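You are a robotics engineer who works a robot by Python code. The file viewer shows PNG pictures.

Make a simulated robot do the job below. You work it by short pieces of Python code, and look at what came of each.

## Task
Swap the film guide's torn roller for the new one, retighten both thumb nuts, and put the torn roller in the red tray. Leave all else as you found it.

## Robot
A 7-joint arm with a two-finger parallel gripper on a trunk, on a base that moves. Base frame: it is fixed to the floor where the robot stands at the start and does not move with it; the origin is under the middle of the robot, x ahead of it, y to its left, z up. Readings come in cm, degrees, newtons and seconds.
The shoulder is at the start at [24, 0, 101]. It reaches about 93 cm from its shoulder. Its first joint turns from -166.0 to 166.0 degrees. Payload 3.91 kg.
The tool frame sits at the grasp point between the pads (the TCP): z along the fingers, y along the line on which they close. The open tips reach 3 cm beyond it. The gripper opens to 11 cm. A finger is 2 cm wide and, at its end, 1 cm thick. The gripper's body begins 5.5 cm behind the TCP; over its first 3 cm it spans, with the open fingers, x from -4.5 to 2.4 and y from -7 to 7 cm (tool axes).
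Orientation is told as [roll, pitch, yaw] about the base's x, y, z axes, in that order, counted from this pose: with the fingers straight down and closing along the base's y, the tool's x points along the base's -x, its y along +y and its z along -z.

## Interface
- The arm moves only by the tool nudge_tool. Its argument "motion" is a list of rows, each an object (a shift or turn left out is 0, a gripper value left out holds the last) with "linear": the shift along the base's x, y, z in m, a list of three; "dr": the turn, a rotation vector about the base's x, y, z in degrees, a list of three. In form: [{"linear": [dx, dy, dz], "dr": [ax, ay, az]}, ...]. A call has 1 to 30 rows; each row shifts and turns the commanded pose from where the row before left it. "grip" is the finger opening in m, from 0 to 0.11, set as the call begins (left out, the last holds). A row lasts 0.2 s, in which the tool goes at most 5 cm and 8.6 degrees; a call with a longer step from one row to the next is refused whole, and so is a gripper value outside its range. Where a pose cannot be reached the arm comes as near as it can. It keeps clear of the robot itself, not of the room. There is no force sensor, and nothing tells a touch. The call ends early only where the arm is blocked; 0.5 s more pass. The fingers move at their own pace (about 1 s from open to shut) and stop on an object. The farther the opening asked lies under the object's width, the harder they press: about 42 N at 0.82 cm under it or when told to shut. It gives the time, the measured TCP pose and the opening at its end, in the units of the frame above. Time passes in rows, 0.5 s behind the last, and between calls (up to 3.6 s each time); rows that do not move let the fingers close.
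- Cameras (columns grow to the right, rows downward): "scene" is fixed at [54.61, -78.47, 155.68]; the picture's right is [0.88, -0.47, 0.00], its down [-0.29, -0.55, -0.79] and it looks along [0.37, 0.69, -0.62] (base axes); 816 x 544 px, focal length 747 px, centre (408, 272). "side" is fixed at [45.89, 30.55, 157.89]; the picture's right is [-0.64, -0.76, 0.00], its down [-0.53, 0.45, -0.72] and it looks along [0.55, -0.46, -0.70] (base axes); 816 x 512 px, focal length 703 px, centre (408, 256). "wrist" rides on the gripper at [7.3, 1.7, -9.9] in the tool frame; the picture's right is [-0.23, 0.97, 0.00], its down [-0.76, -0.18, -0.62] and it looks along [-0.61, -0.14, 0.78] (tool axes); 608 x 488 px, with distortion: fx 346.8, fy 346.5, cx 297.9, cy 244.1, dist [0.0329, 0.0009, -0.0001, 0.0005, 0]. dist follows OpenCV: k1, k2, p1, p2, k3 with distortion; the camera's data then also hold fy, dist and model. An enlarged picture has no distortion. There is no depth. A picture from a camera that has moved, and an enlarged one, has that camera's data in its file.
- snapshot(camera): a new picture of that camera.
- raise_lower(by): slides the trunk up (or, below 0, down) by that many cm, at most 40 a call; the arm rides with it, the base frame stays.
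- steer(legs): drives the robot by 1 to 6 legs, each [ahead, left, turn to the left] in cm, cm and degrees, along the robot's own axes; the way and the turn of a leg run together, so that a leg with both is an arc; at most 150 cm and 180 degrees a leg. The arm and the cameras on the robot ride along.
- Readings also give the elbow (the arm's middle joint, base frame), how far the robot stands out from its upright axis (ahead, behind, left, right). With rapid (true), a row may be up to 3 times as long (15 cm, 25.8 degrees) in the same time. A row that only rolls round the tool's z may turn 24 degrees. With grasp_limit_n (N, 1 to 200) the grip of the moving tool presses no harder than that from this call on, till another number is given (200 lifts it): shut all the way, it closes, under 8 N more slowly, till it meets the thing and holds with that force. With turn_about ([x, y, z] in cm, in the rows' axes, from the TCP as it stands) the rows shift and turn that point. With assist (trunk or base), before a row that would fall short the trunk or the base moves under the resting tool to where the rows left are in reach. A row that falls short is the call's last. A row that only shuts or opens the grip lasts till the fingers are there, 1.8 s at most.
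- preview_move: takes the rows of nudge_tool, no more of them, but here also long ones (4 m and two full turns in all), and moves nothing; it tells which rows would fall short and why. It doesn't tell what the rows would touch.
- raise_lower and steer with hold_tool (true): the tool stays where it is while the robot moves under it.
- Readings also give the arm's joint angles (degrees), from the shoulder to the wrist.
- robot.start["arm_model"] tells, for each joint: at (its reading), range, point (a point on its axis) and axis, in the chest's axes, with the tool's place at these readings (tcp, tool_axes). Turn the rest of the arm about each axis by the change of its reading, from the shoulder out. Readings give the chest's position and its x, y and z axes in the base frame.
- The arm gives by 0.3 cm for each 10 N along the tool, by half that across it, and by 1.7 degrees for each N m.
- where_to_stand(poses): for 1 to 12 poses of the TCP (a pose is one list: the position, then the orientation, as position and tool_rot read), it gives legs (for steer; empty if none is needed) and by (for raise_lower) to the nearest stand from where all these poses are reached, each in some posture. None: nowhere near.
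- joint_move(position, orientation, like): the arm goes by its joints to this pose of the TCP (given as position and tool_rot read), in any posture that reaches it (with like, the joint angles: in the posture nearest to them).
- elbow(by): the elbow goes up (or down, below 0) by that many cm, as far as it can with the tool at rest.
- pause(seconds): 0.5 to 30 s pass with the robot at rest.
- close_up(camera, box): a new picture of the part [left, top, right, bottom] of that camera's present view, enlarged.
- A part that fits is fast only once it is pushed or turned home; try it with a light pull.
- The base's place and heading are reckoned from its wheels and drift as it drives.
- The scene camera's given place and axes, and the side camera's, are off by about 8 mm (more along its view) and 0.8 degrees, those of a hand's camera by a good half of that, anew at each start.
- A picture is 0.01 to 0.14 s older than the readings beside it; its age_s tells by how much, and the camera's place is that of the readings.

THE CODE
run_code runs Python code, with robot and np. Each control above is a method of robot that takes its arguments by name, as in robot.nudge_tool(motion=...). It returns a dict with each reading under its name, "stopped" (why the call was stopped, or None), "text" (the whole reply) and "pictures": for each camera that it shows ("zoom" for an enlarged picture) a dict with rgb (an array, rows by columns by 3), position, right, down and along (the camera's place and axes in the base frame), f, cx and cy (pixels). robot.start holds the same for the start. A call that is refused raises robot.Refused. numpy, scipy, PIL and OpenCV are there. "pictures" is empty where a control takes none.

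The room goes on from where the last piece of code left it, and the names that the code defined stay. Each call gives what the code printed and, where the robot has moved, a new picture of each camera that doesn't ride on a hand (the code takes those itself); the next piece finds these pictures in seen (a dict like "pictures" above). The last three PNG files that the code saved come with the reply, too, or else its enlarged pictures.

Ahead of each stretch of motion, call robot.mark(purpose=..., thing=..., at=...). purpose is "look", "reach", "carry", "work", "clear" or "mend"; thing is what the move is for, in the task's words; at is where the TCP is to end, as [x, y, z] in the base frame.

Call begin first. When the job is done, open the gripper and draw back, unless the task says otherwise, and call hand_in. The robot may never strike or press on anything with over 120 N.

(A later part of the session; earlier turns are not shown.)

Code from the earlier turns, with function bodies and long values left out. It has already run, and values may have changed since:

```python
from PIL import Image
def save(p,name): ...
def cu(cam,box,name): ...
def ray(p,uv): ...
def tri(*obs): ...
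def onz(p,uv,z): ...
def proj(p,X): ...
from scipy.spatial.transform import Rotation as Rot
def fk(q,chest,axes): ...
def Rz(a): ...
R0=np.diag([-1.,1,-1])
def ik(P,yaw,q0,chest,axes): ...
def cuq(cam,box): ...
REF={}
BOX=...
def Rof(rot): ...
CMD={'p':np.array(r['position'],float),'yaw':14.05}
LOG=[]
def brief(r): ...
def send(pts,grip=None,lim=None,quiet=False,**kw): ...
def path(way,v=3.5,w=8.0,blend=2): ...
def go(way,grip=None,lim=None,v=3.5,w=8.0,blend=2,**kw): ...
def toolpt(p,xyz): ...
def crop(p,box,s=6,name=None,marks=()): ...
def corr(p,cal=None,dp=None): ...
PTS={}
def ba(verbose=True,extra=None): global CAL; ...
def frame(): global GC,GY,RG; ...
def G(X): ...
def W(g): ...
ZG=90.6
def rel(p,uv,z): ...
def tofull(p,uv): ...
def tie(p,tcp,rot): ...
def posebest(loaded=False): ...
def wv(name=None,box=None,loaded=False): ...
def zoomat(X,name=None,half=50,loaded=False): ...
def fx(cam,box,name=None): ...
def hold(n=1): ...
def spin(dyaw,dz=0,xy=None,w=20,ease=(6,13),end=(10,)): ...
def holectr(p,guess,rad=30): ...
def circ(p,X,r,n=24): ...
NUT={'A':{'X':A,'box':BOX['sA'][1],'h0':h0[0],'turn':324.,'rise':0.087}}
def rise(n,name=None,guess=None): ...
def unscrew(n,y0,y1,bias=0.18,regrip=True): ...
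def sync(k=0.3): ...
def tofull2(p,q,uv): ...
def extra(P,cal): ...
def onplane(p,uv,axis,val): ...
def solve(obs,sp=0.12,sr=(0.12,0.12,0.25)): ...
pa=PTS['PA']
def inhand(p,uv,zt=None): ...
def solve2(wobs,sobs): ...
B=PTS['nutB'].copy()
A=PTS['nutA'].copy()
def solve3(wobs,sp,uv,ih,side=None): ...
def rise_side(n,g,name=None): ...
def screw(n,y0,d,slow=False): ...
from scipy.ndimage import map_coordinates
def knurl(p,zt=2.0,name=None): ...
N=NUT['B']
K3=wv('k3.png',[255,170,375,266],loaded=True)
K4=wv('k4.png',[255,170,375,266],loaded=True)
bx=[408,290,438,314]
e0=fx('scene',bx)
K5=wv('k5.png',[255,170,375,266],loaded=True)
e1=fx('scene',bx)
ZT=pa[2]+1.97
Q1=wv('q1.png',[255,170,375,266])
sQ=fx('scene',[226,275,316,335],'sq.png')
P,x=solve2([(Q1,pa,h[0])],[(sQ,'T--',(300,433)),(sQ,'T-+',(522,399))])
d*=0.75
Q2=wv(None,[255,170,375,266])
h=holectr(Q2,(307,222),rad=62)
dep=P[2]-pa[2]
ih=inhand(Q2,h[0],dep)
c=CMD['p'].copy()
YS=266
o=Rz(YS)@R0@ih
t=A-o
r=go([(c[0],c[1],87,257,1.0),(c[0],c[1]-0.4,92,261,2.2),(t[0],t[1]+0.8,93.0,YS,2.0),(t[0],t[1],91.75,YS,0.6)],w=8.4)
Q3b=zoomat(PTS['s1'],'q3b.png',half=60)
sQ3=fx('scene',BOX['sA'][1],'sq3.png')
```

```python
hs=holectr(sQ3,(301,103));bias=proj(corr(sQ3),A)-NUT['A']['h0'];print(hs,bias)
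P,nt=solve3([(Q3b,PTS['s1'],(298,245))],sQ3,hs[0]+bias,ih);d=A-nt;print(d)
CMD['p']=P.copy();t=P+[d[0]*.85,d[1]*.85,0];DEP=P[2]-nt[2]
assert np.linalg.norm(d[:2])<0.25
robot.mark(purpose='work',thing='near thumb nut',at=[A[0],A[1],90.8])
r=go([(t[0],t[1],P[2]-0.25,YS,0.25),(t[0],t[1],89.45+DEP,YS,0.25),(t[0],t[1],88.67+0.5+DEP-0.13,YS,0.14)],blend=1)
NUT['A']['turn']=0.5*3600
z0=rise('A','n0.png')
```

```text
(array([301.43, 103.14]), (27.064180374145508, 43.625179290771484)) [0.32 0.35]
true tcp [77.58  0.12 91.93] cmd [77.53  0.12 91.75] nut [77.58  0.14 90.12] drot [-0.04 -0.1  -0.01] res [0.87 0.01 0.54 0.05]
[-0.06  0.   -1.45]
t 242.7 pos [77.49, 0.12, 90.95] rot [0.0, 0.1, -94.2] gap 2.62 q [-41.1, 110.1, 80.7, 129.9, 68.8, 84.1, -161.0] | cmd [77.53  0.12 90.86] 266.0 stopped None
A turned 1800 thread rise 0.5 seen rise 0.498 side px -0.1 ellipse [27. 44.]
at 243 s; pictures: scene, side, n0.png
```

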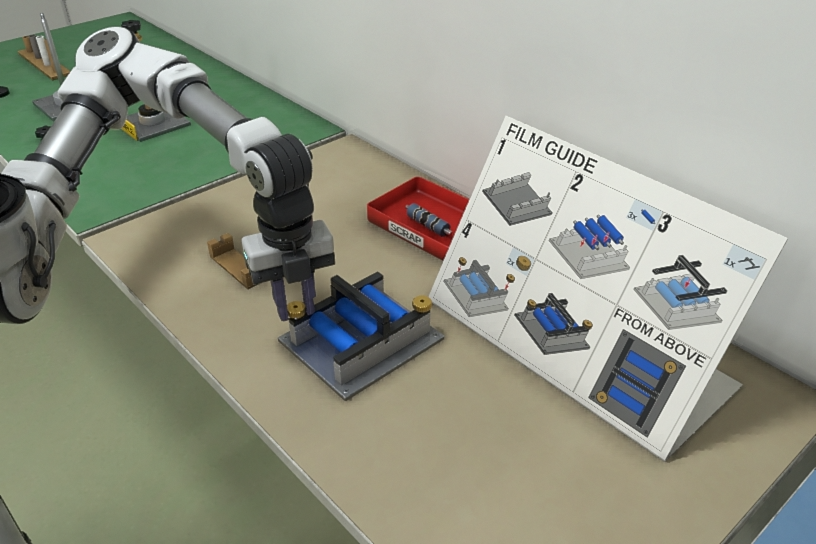

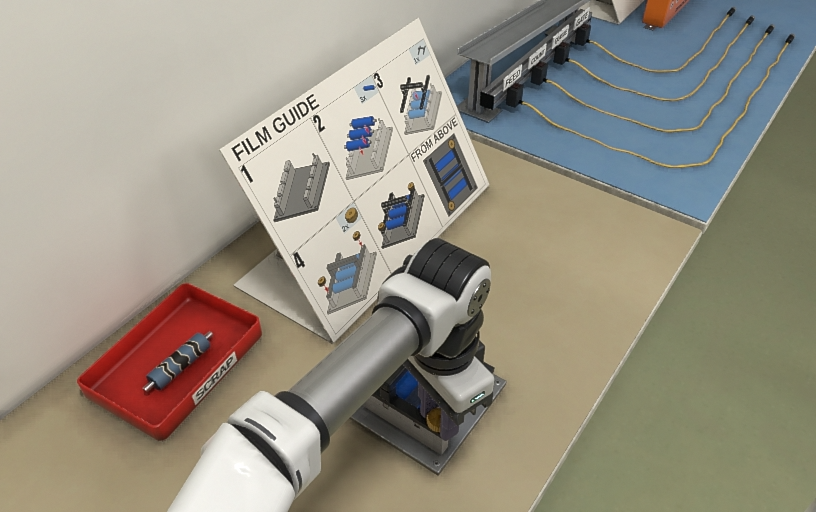

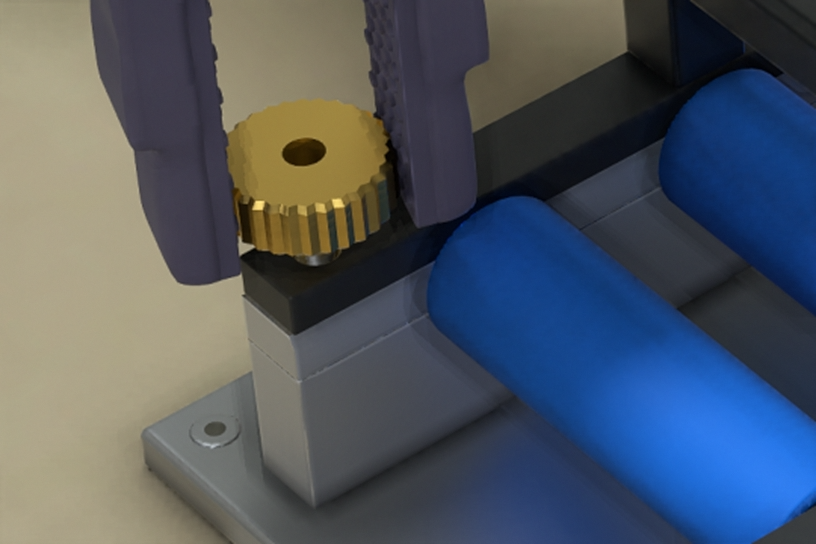

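```python
robot.mark(purpose='work',thing='near thumb nut',at=[A[0],A[1],ZG])
r=send(spin(-330,-0.1,xy=A[:2],ease=(4,8,14),w=18));N=NUT['A'];N['turn']=0.498*3600-330
z=rise_side('A',0.41,'n1.png')
if abs(z-0.406)<0.025 and not r['stopped']:
    for i in range(4):
        r=screw('A',266,330)
        z=rise_side('A',N['turn']/3600,'n1.png')
        if r['stopped'] or abs(z-N['turn']/3600)>0.03: break
print(N['turn'])
```

```text
t 247.4 pos [77.48, 0.15, 90.91] rot [0.0, -0.2, -63.8] gap 2.62 q [-36.9, 92.0, 72.7, 129.9, 77.2, 101.7, 163.3] | cmd [77.52  0.14 90.76] -64.0 stopped None
A side cam rise 0.399 off px [-0. -0.] ellipse [43. 50.]
A turned 1463 thread rise 0.406 seen rise 0.406 side px -0.1 ellipse [27. 44.]
t 256.3 pos [77.46, 0.16, 90.96] rot [0.0, -0.1, -63.9] gap 2.64 q [-37.8, 94.7, 73.9, 129.9, 76.0, 99.1, 164.1] | cmd [77.5   0.13 90.91] -64.0 stopped None
A side cam rise 0.308 off px [0. 0.] ellipse [42. 49.]
A turned 1132 thread rise 0.314 seen rise 0.314 side px -0.2 ellipse [27. 44.]
t 265.2 pos [77.55, 0.2, 90.66] rot [0.0, 0.3, -63.9] gap 2.63 q [-37.4, 93.6, 73.9, 130.0, 76.7, 100.1, 163.6] | cmd [77.52  0.18 90.76] -64.0 stopped None
A side cam rise 0.223 off px [0.1 0. ] ellipse [43. 49.]
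A turned 801 thread rise 0.222 seen rise 0.223 side px -0.0 ellipse [27. 44.]
t 274.0 pos [77.5, 0.04, 90.52] rot [0.0, -0.1, -64.1] gap 2.65 q [-37.2, 92.2, 73.8, 130.2, 77.7, 100.7, 163.8] | cmd [77.53  0.13 90.7 ] -64.0 stopped None
A side cam rise 0.127 off px [0. 0.] ellipse [43. 49.]
A turned 471 thread rise 0.131 seen rise 0.131 side px -0.1 ellipse [27. 44.]
t 283.0 pos [77.51, 0.09, 90.29] rot [0.0, -0.1, -64.0] gap 2.64 q [-37.7, 94.2, 74.5, 130.2, 76.8, 98.9, 164.1] | cmd [77.52  0.07 90.57] -64.0 stopped None
A side cam rise 0.034 off px [0. 0.] ellipse [42. 49.]
142.1365895105115
at 283 s; pictures: scene, side, n1.png
```

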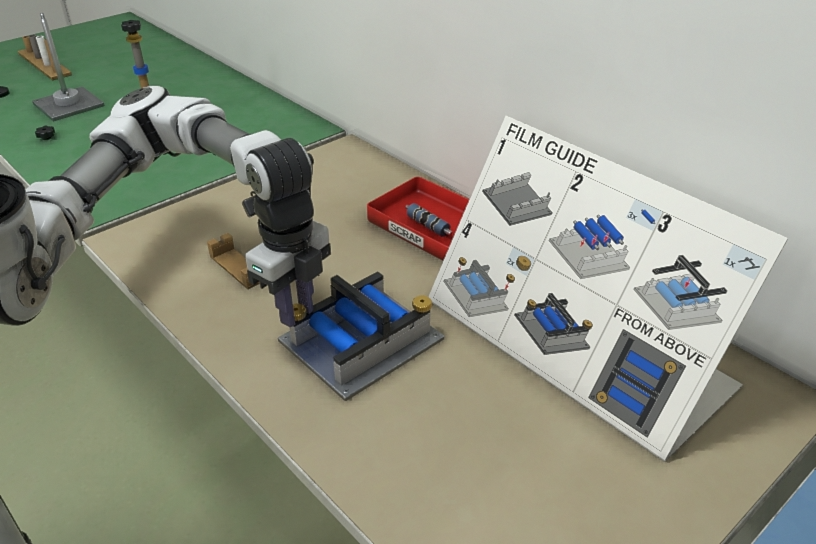

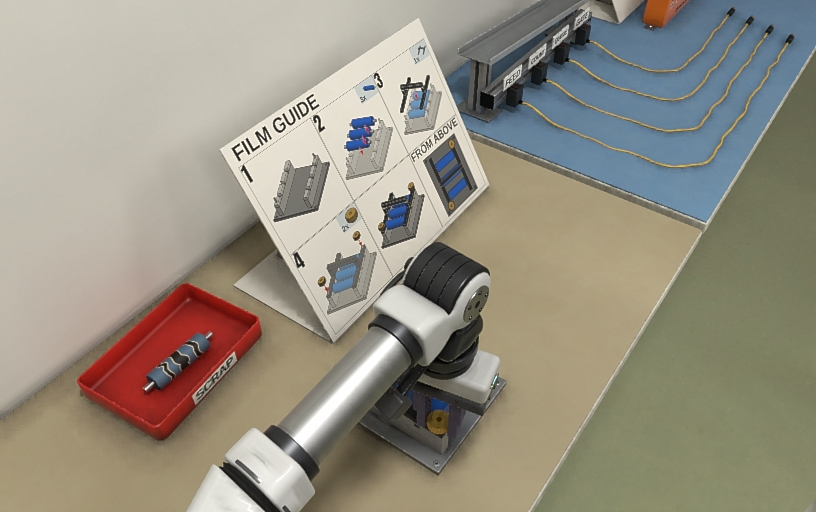

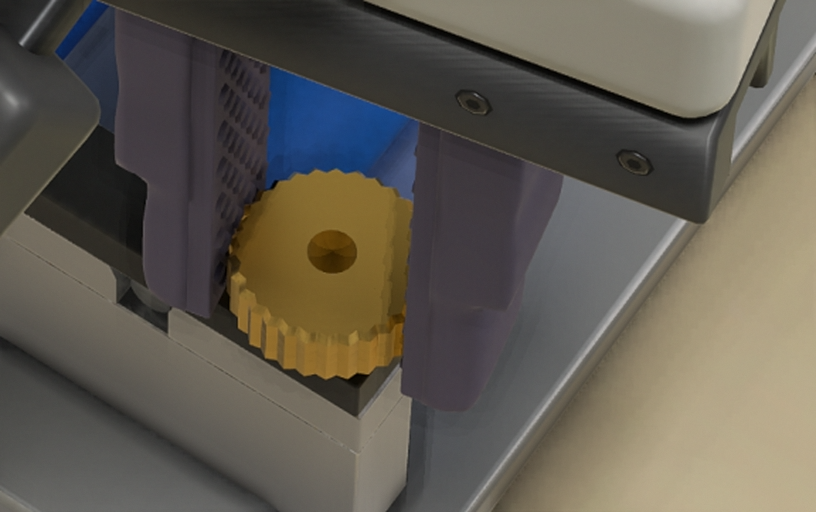

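```python
CMD['p']=CMD['p']+[0,0,-0.2]
c=CMD['p'].copy()
pts=hold()+[(A[0],A[1],ZG+0.03,CMD['yaw']+6)]
sv=(CMD['p'].copy(),CMD['yaw']);CMD['p']=np.array(pts[-1][:3]);CMD['yaw']=pts[-1][3]
pts+=spin(256-CMD['yaw'],0,w=23.5,ease=(14,),end=(10,));CMD['p'],CMD['yaw']=sv
send(pts,grip=3.3);sync()
rise('A')
send(hold(),grip=1.4)
K0=wv(None,[255,170,375,266],loaded=True);print(knurl(K0,1.9))
r=send(spin(-175,-0.04,w=20,ease=(8,16),end=(14,10,7,5,5,5,5,5,4)));N['turn']-=175
K1=wv('k1.png',[255,170,375,266],loaded=True);print(knurl(K1,1.9));rise('A',guess=0)
bx=[281,299,311,323];e0=fx('scene',bx,'e0.png')
```

```text
t 287.2 pos [77.53, 0.12, 90.4] rot [0.2, -0.2, -103.8] gap 3.35 q [-41.4, 110.7, 81.7, 130.3, 69.0, 82.6, -151.2] | cmd [77.52  0.14 90.63] 256.0 stopped None
A turned 142 thread rise 0.039 seen rise 0.04 side px -0.0 ellipse [27. 44.]
t 288.0 pos [77.51, 0.12, 90.61] rot [0.1, -0.2, -103.8] gap 2.62 q [-41.4, 110.7, 81.7, 130.2, 68.9, 82.7, -151.1] | cmd [77.52  0.13 90.56] 256.0 stopped None
[(32, 0.02, -0.43, 0.013)]
t 292.0 pos [77.52, 0.14, 90.57] rot [0.2, 0.0, 81.4] gap 2.58 q [-38.6, 97.6, 75.5, 129.9, 74.7, 96.2, 19.5] | cmd [77.52  0.13 90.52] 81.0 stopped None
[(32, 0.008, -3.59, 0.019)]
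A turned -33 thread rise -0.009 seen rise -0.004 side px 0.0 ellipse [27. 44.]
at 292 s; pictures: scene, side, k1.png, e0.png
```

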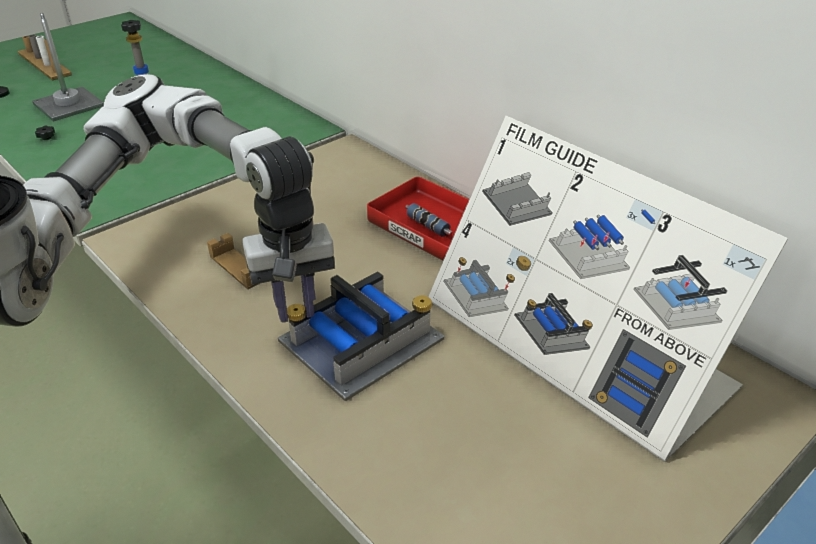

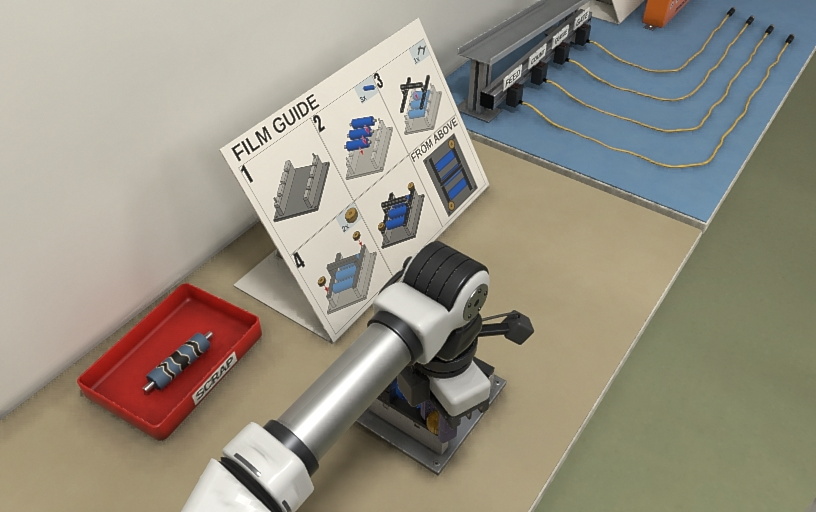

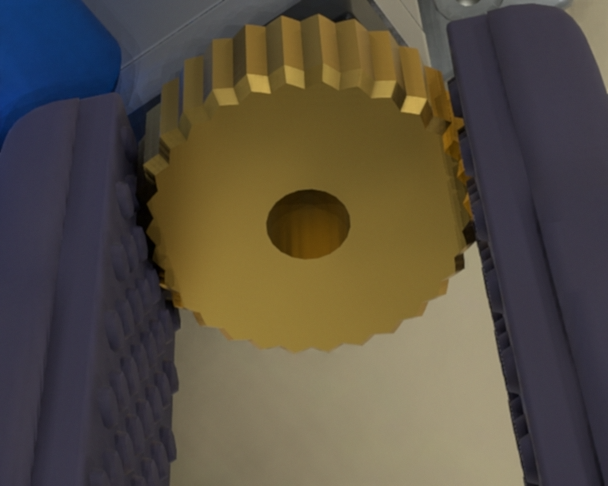

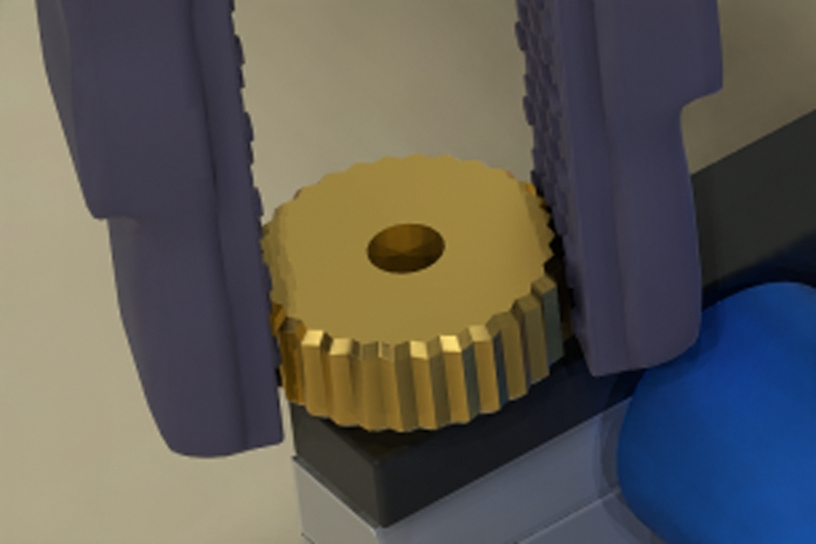

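```python
r=send(spin(-8,0,w=4,ease=(),end=()));N['turn']-=8
K2=wv(None,[255,170,375,266],loaded=True);print(knurl(K2,1.9));rise('A',guess=0)
e1=fx('scene',bx)
Image.fromarray(np.vstack([e0['rgb'],e1['rgb']])).save('ss.png')
```

```text
t 292.8 pos [77.53, 0.14, 90.58] rot [0.2, -0.1, 73.7] gap 2.58 q [-38.4, 96.8, 75.2, 129.9, 75.0, 97.0, 27.1] | cmd [77.52  0.13 90.52] 73.0 stopped None
[(32, 0.006, -2.37, 0.019)]
A turned -41 thread rise -0.011 seen rise -0.005 side px 0.0 ellipse [27. 44.]
at 293 s; pictures: scene, side, ss.png
```

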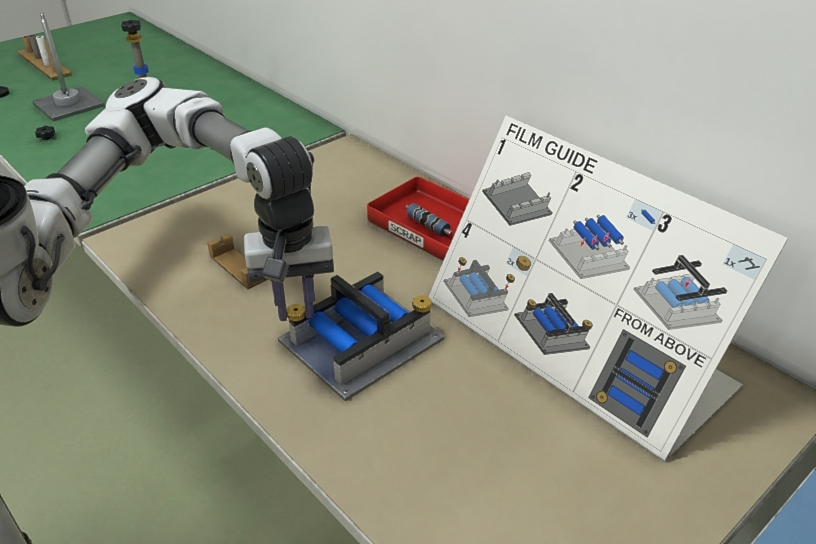

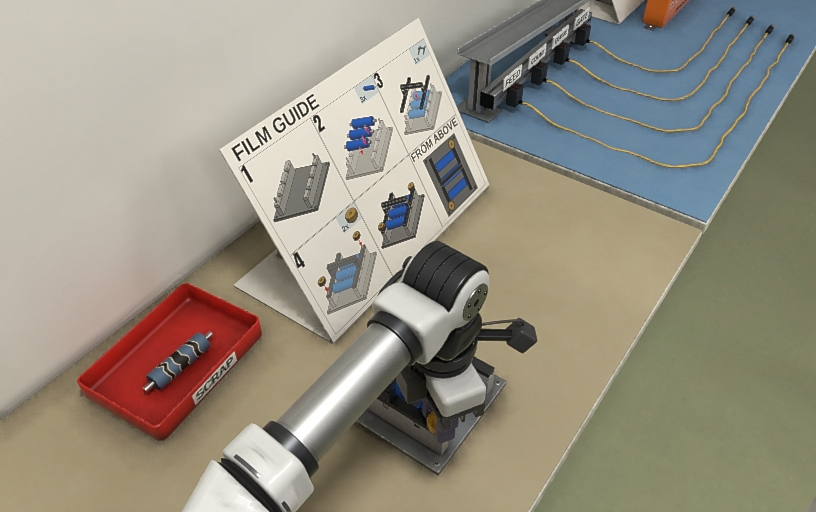

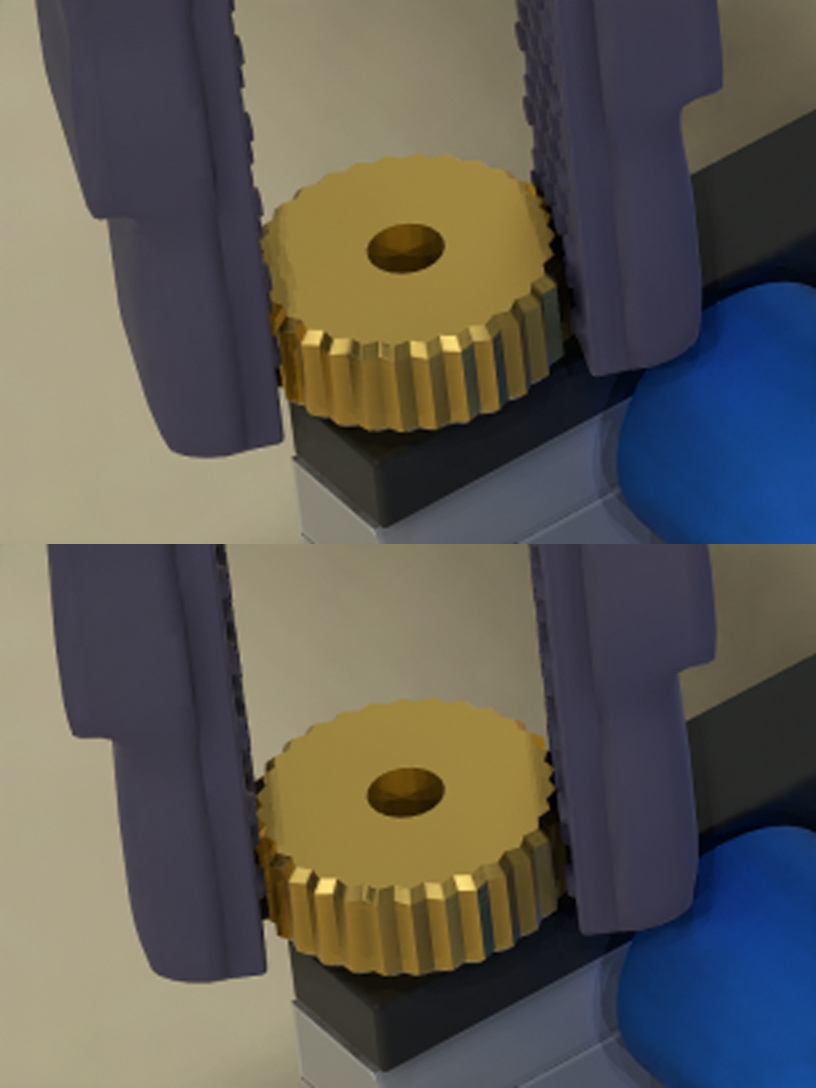

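```python
r=send(spin(-8,0,w=4,ease=(),end=()));N['turn']-=8
K3=wv(None,[255,170,375,266],loaded=True);rise('A',guess=0)
e2=fx('scene',bx)
def teeth(p,X):
    """phase of the knurl in the room (deg, anticlockwise), from the lower rim's outline in the scene view"""
    c=corr(p);az=np.arctan2(*(c['position']-X)[1::-1]);th=az+np.radians(np.arange(-40,40,0.25));a=p['rgb'].astype(float).sum(2)
    out=[]
    for dz in (0.35,0.5,0.65):
        uv=np.array([proj(c,X+[1.29*np.cos(t),1.29*np.sin(t),-dz]) for t in th]);out.append(map_coordinates(a,[uv[:,1],uv[:,0]],order=1))
    y=np.mean(out,0);y=y-np.polyval(np.polyfit(th-az,y,3),th-az)
    z=np.sum(y*np.hanning(len(y))*np.exp(1j*32*th));return round(np.degrees(np.angle(z))/32,2)
print([teeth(e,A) for e in (e0,e1,e2)])
Image.fromarray(np.vstack([e1['rgb'],e2['rgb']])).save('ss.png')
Image.fromarray(np.vstack([np.hstack([K0['rgb'],K1['rgb']]),np.hstack([K2['rgb'],K3['rgb']])])).save('cmp.png')
```

```text
t 293.7 pos [77.53, 0.15, 90.59] rot [0.0, 0.0, 65.7] gap 2.6 q [-38.3, 96.0, 74.7, 130.0, 75.5, 97.7, 34.8] | cmd [77.52  0.13 90.52] 65.0 stopped None
A turned -49 thread rise -0.014 seen rise -0.006 side px -0.0 ellipse [27. 44.]
[np.float64(-3.7), np.float64(1.72), np.float64(-3.99)]
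at 294 s; pictures: scene, side, ss.png, cmp.png
```

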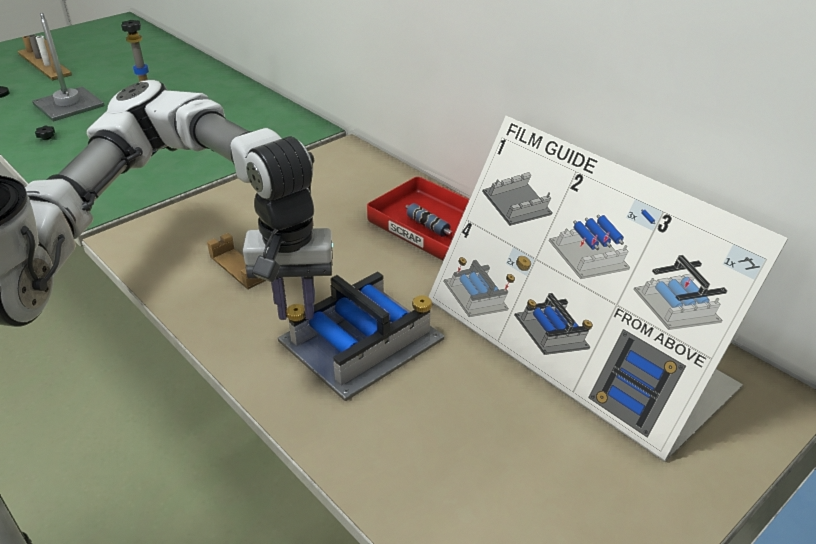

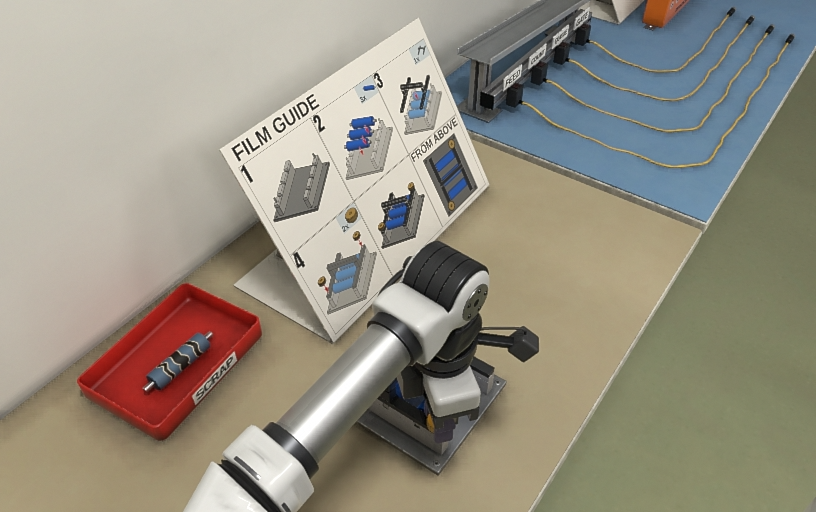

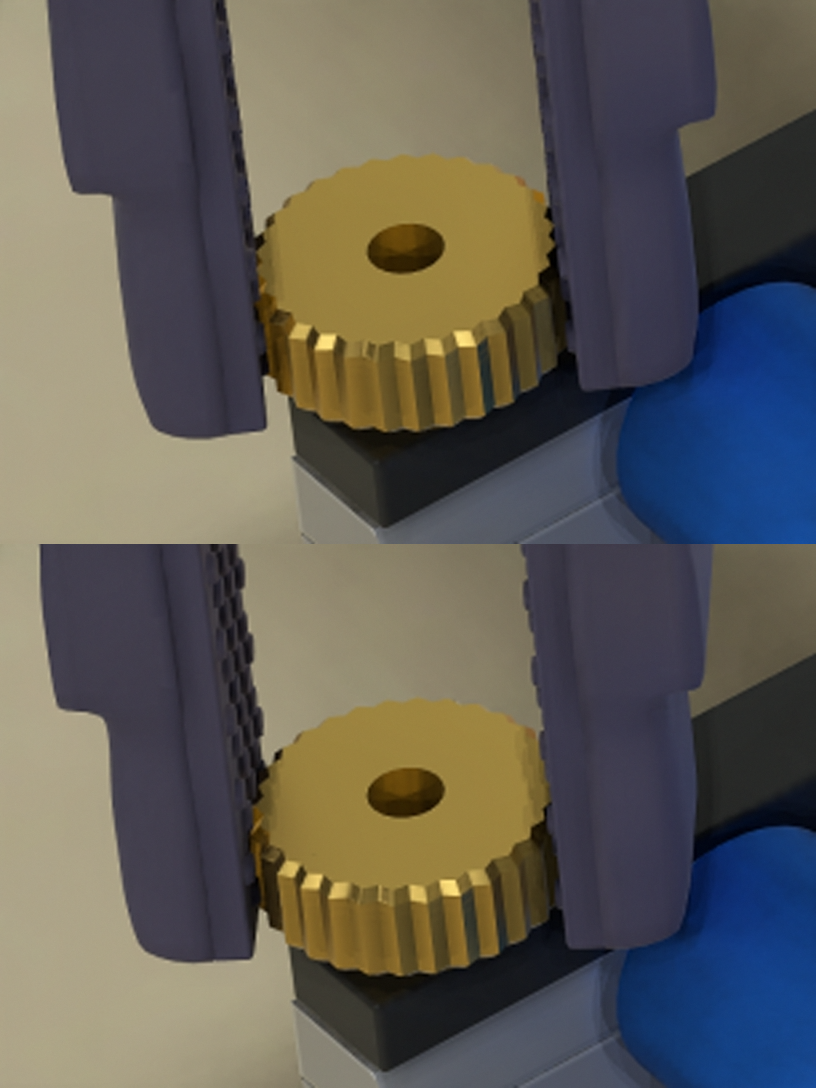

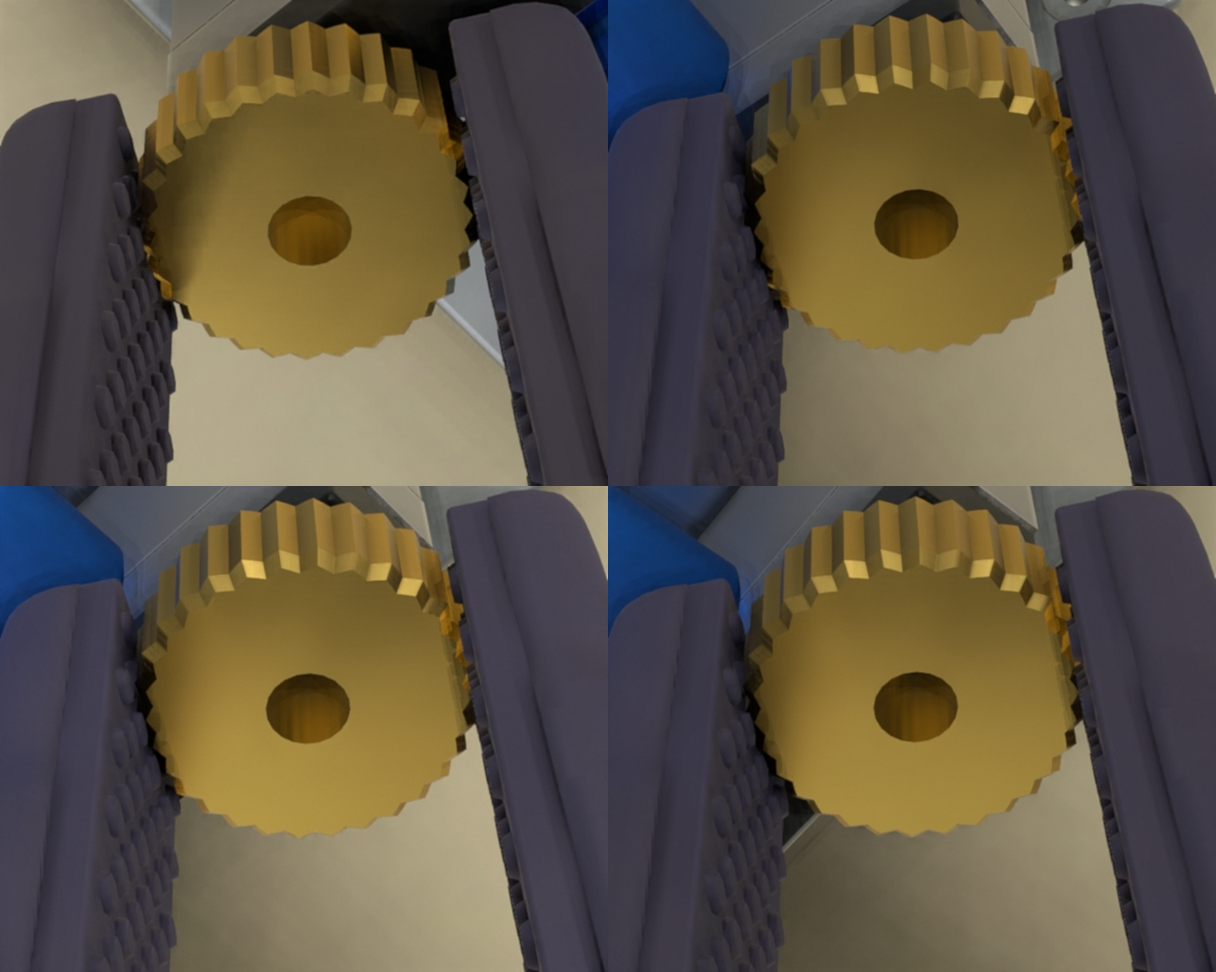

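```python
robot.mark(purpose='clear',thing='near thumb nut',at=[68,-10,103])
r=send(hold(),grip=4.0);c=CMD['p'].copy()
r=go([(c[0],c[1],94.5,65,1.4)],blend=1) if False else None
pts=path([(c[0],c[1],94.5,65,1.3),(c[0]-3,c[1]-3,100,58,2.8),(68,-12,103,45,3)])
r=send(pts,grip=8)
rise('A',guess=0);rise('B',guess=0)
fG=fx('scene',BOX['sG'][1]);fD=fx('side',BOX['dG'][1])
Image.fromarray(np.vstack([REF['sG']['rgb'],fG['rgb']])).save('f1.png')
save(fD,'f2.png')
fT=fx('side',[60,270,290,450],'f3.png')
```

```text
t 295.2 pos [77.54, 0.15, 90.64] rot [0.0, -0.1, 65.1] gap 3.97 q [-38.2, 96.0, 74.7, 129.9, 75.5, 97.7, 35.4] | cmd [77.52  0.13 90.52] 65.0 stopped None
t 297.8 pos [67.9, -11.95, 103.1] rot [-0.3, 0.1, 45.3] gap 7.96 q [-18.0, 111.9, 60.5, 125.8, 54.9, 98.6, 32.4] | cmd [ 68. -12. 103.] 45.0 stopped None
A turned -49 thread rise -0.014 seen rise -0.005 side px -0.0 ellipse [27. 44.]
B turned -38 thread rise -0.011 seen rise -0.004 side px -0.1 ellipse [27. 42.]
at 298 s; pictures: scene, side, f1.png, f2.png, f3.png
```

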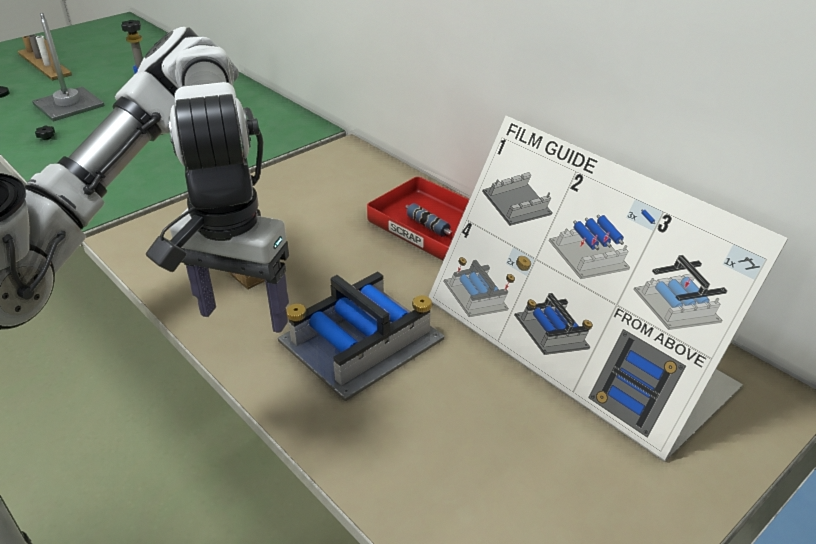

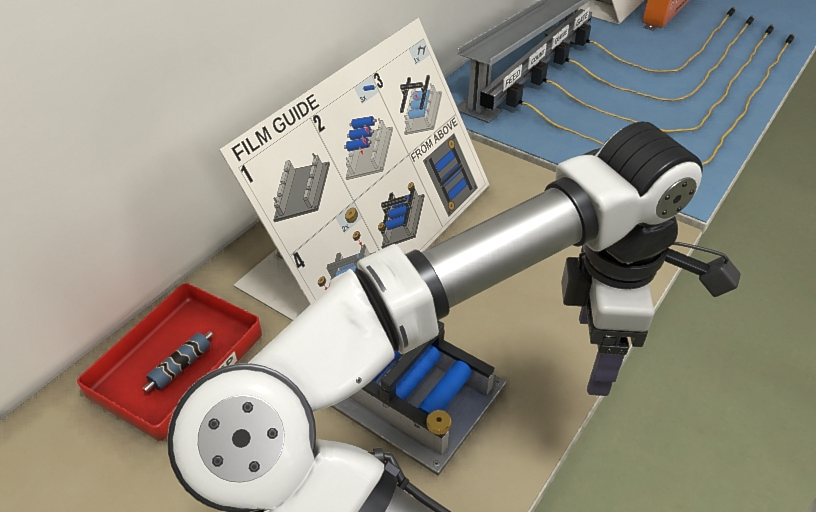

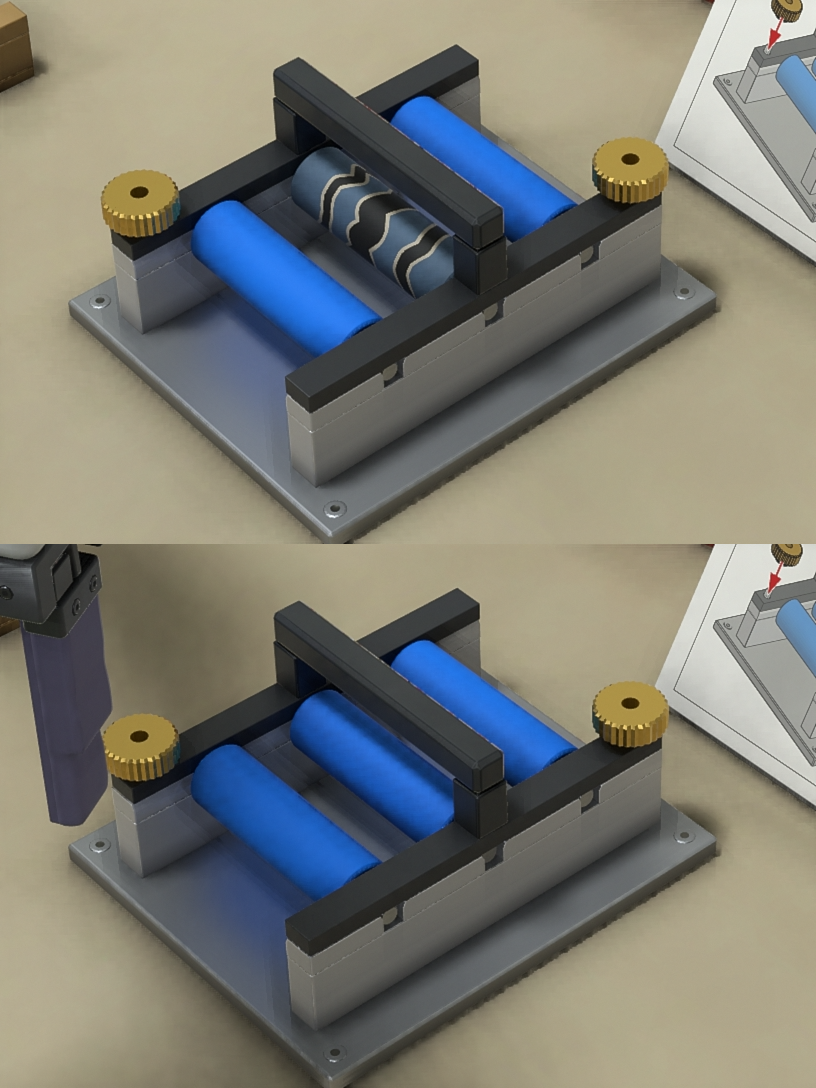

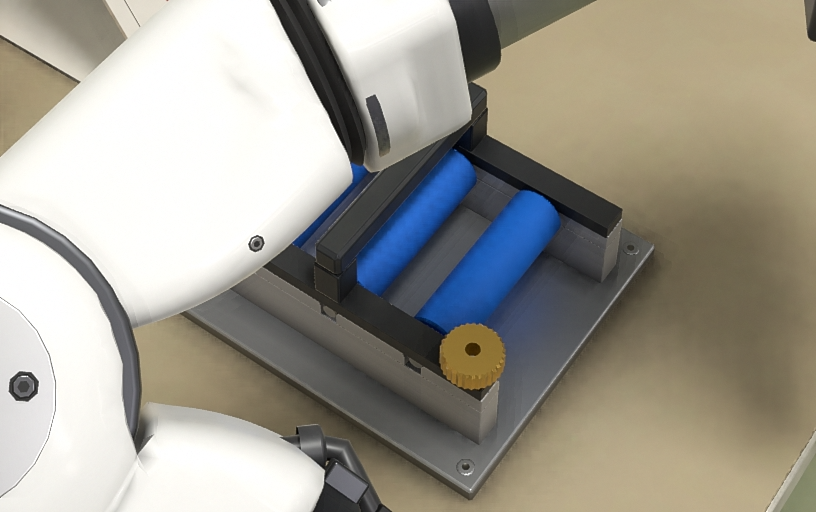

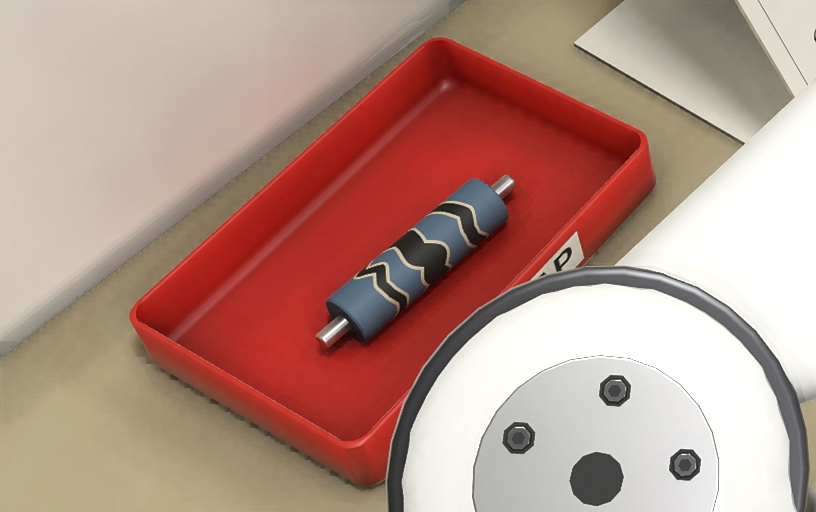

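Request:
hand_in()

```text
Handed in.
```

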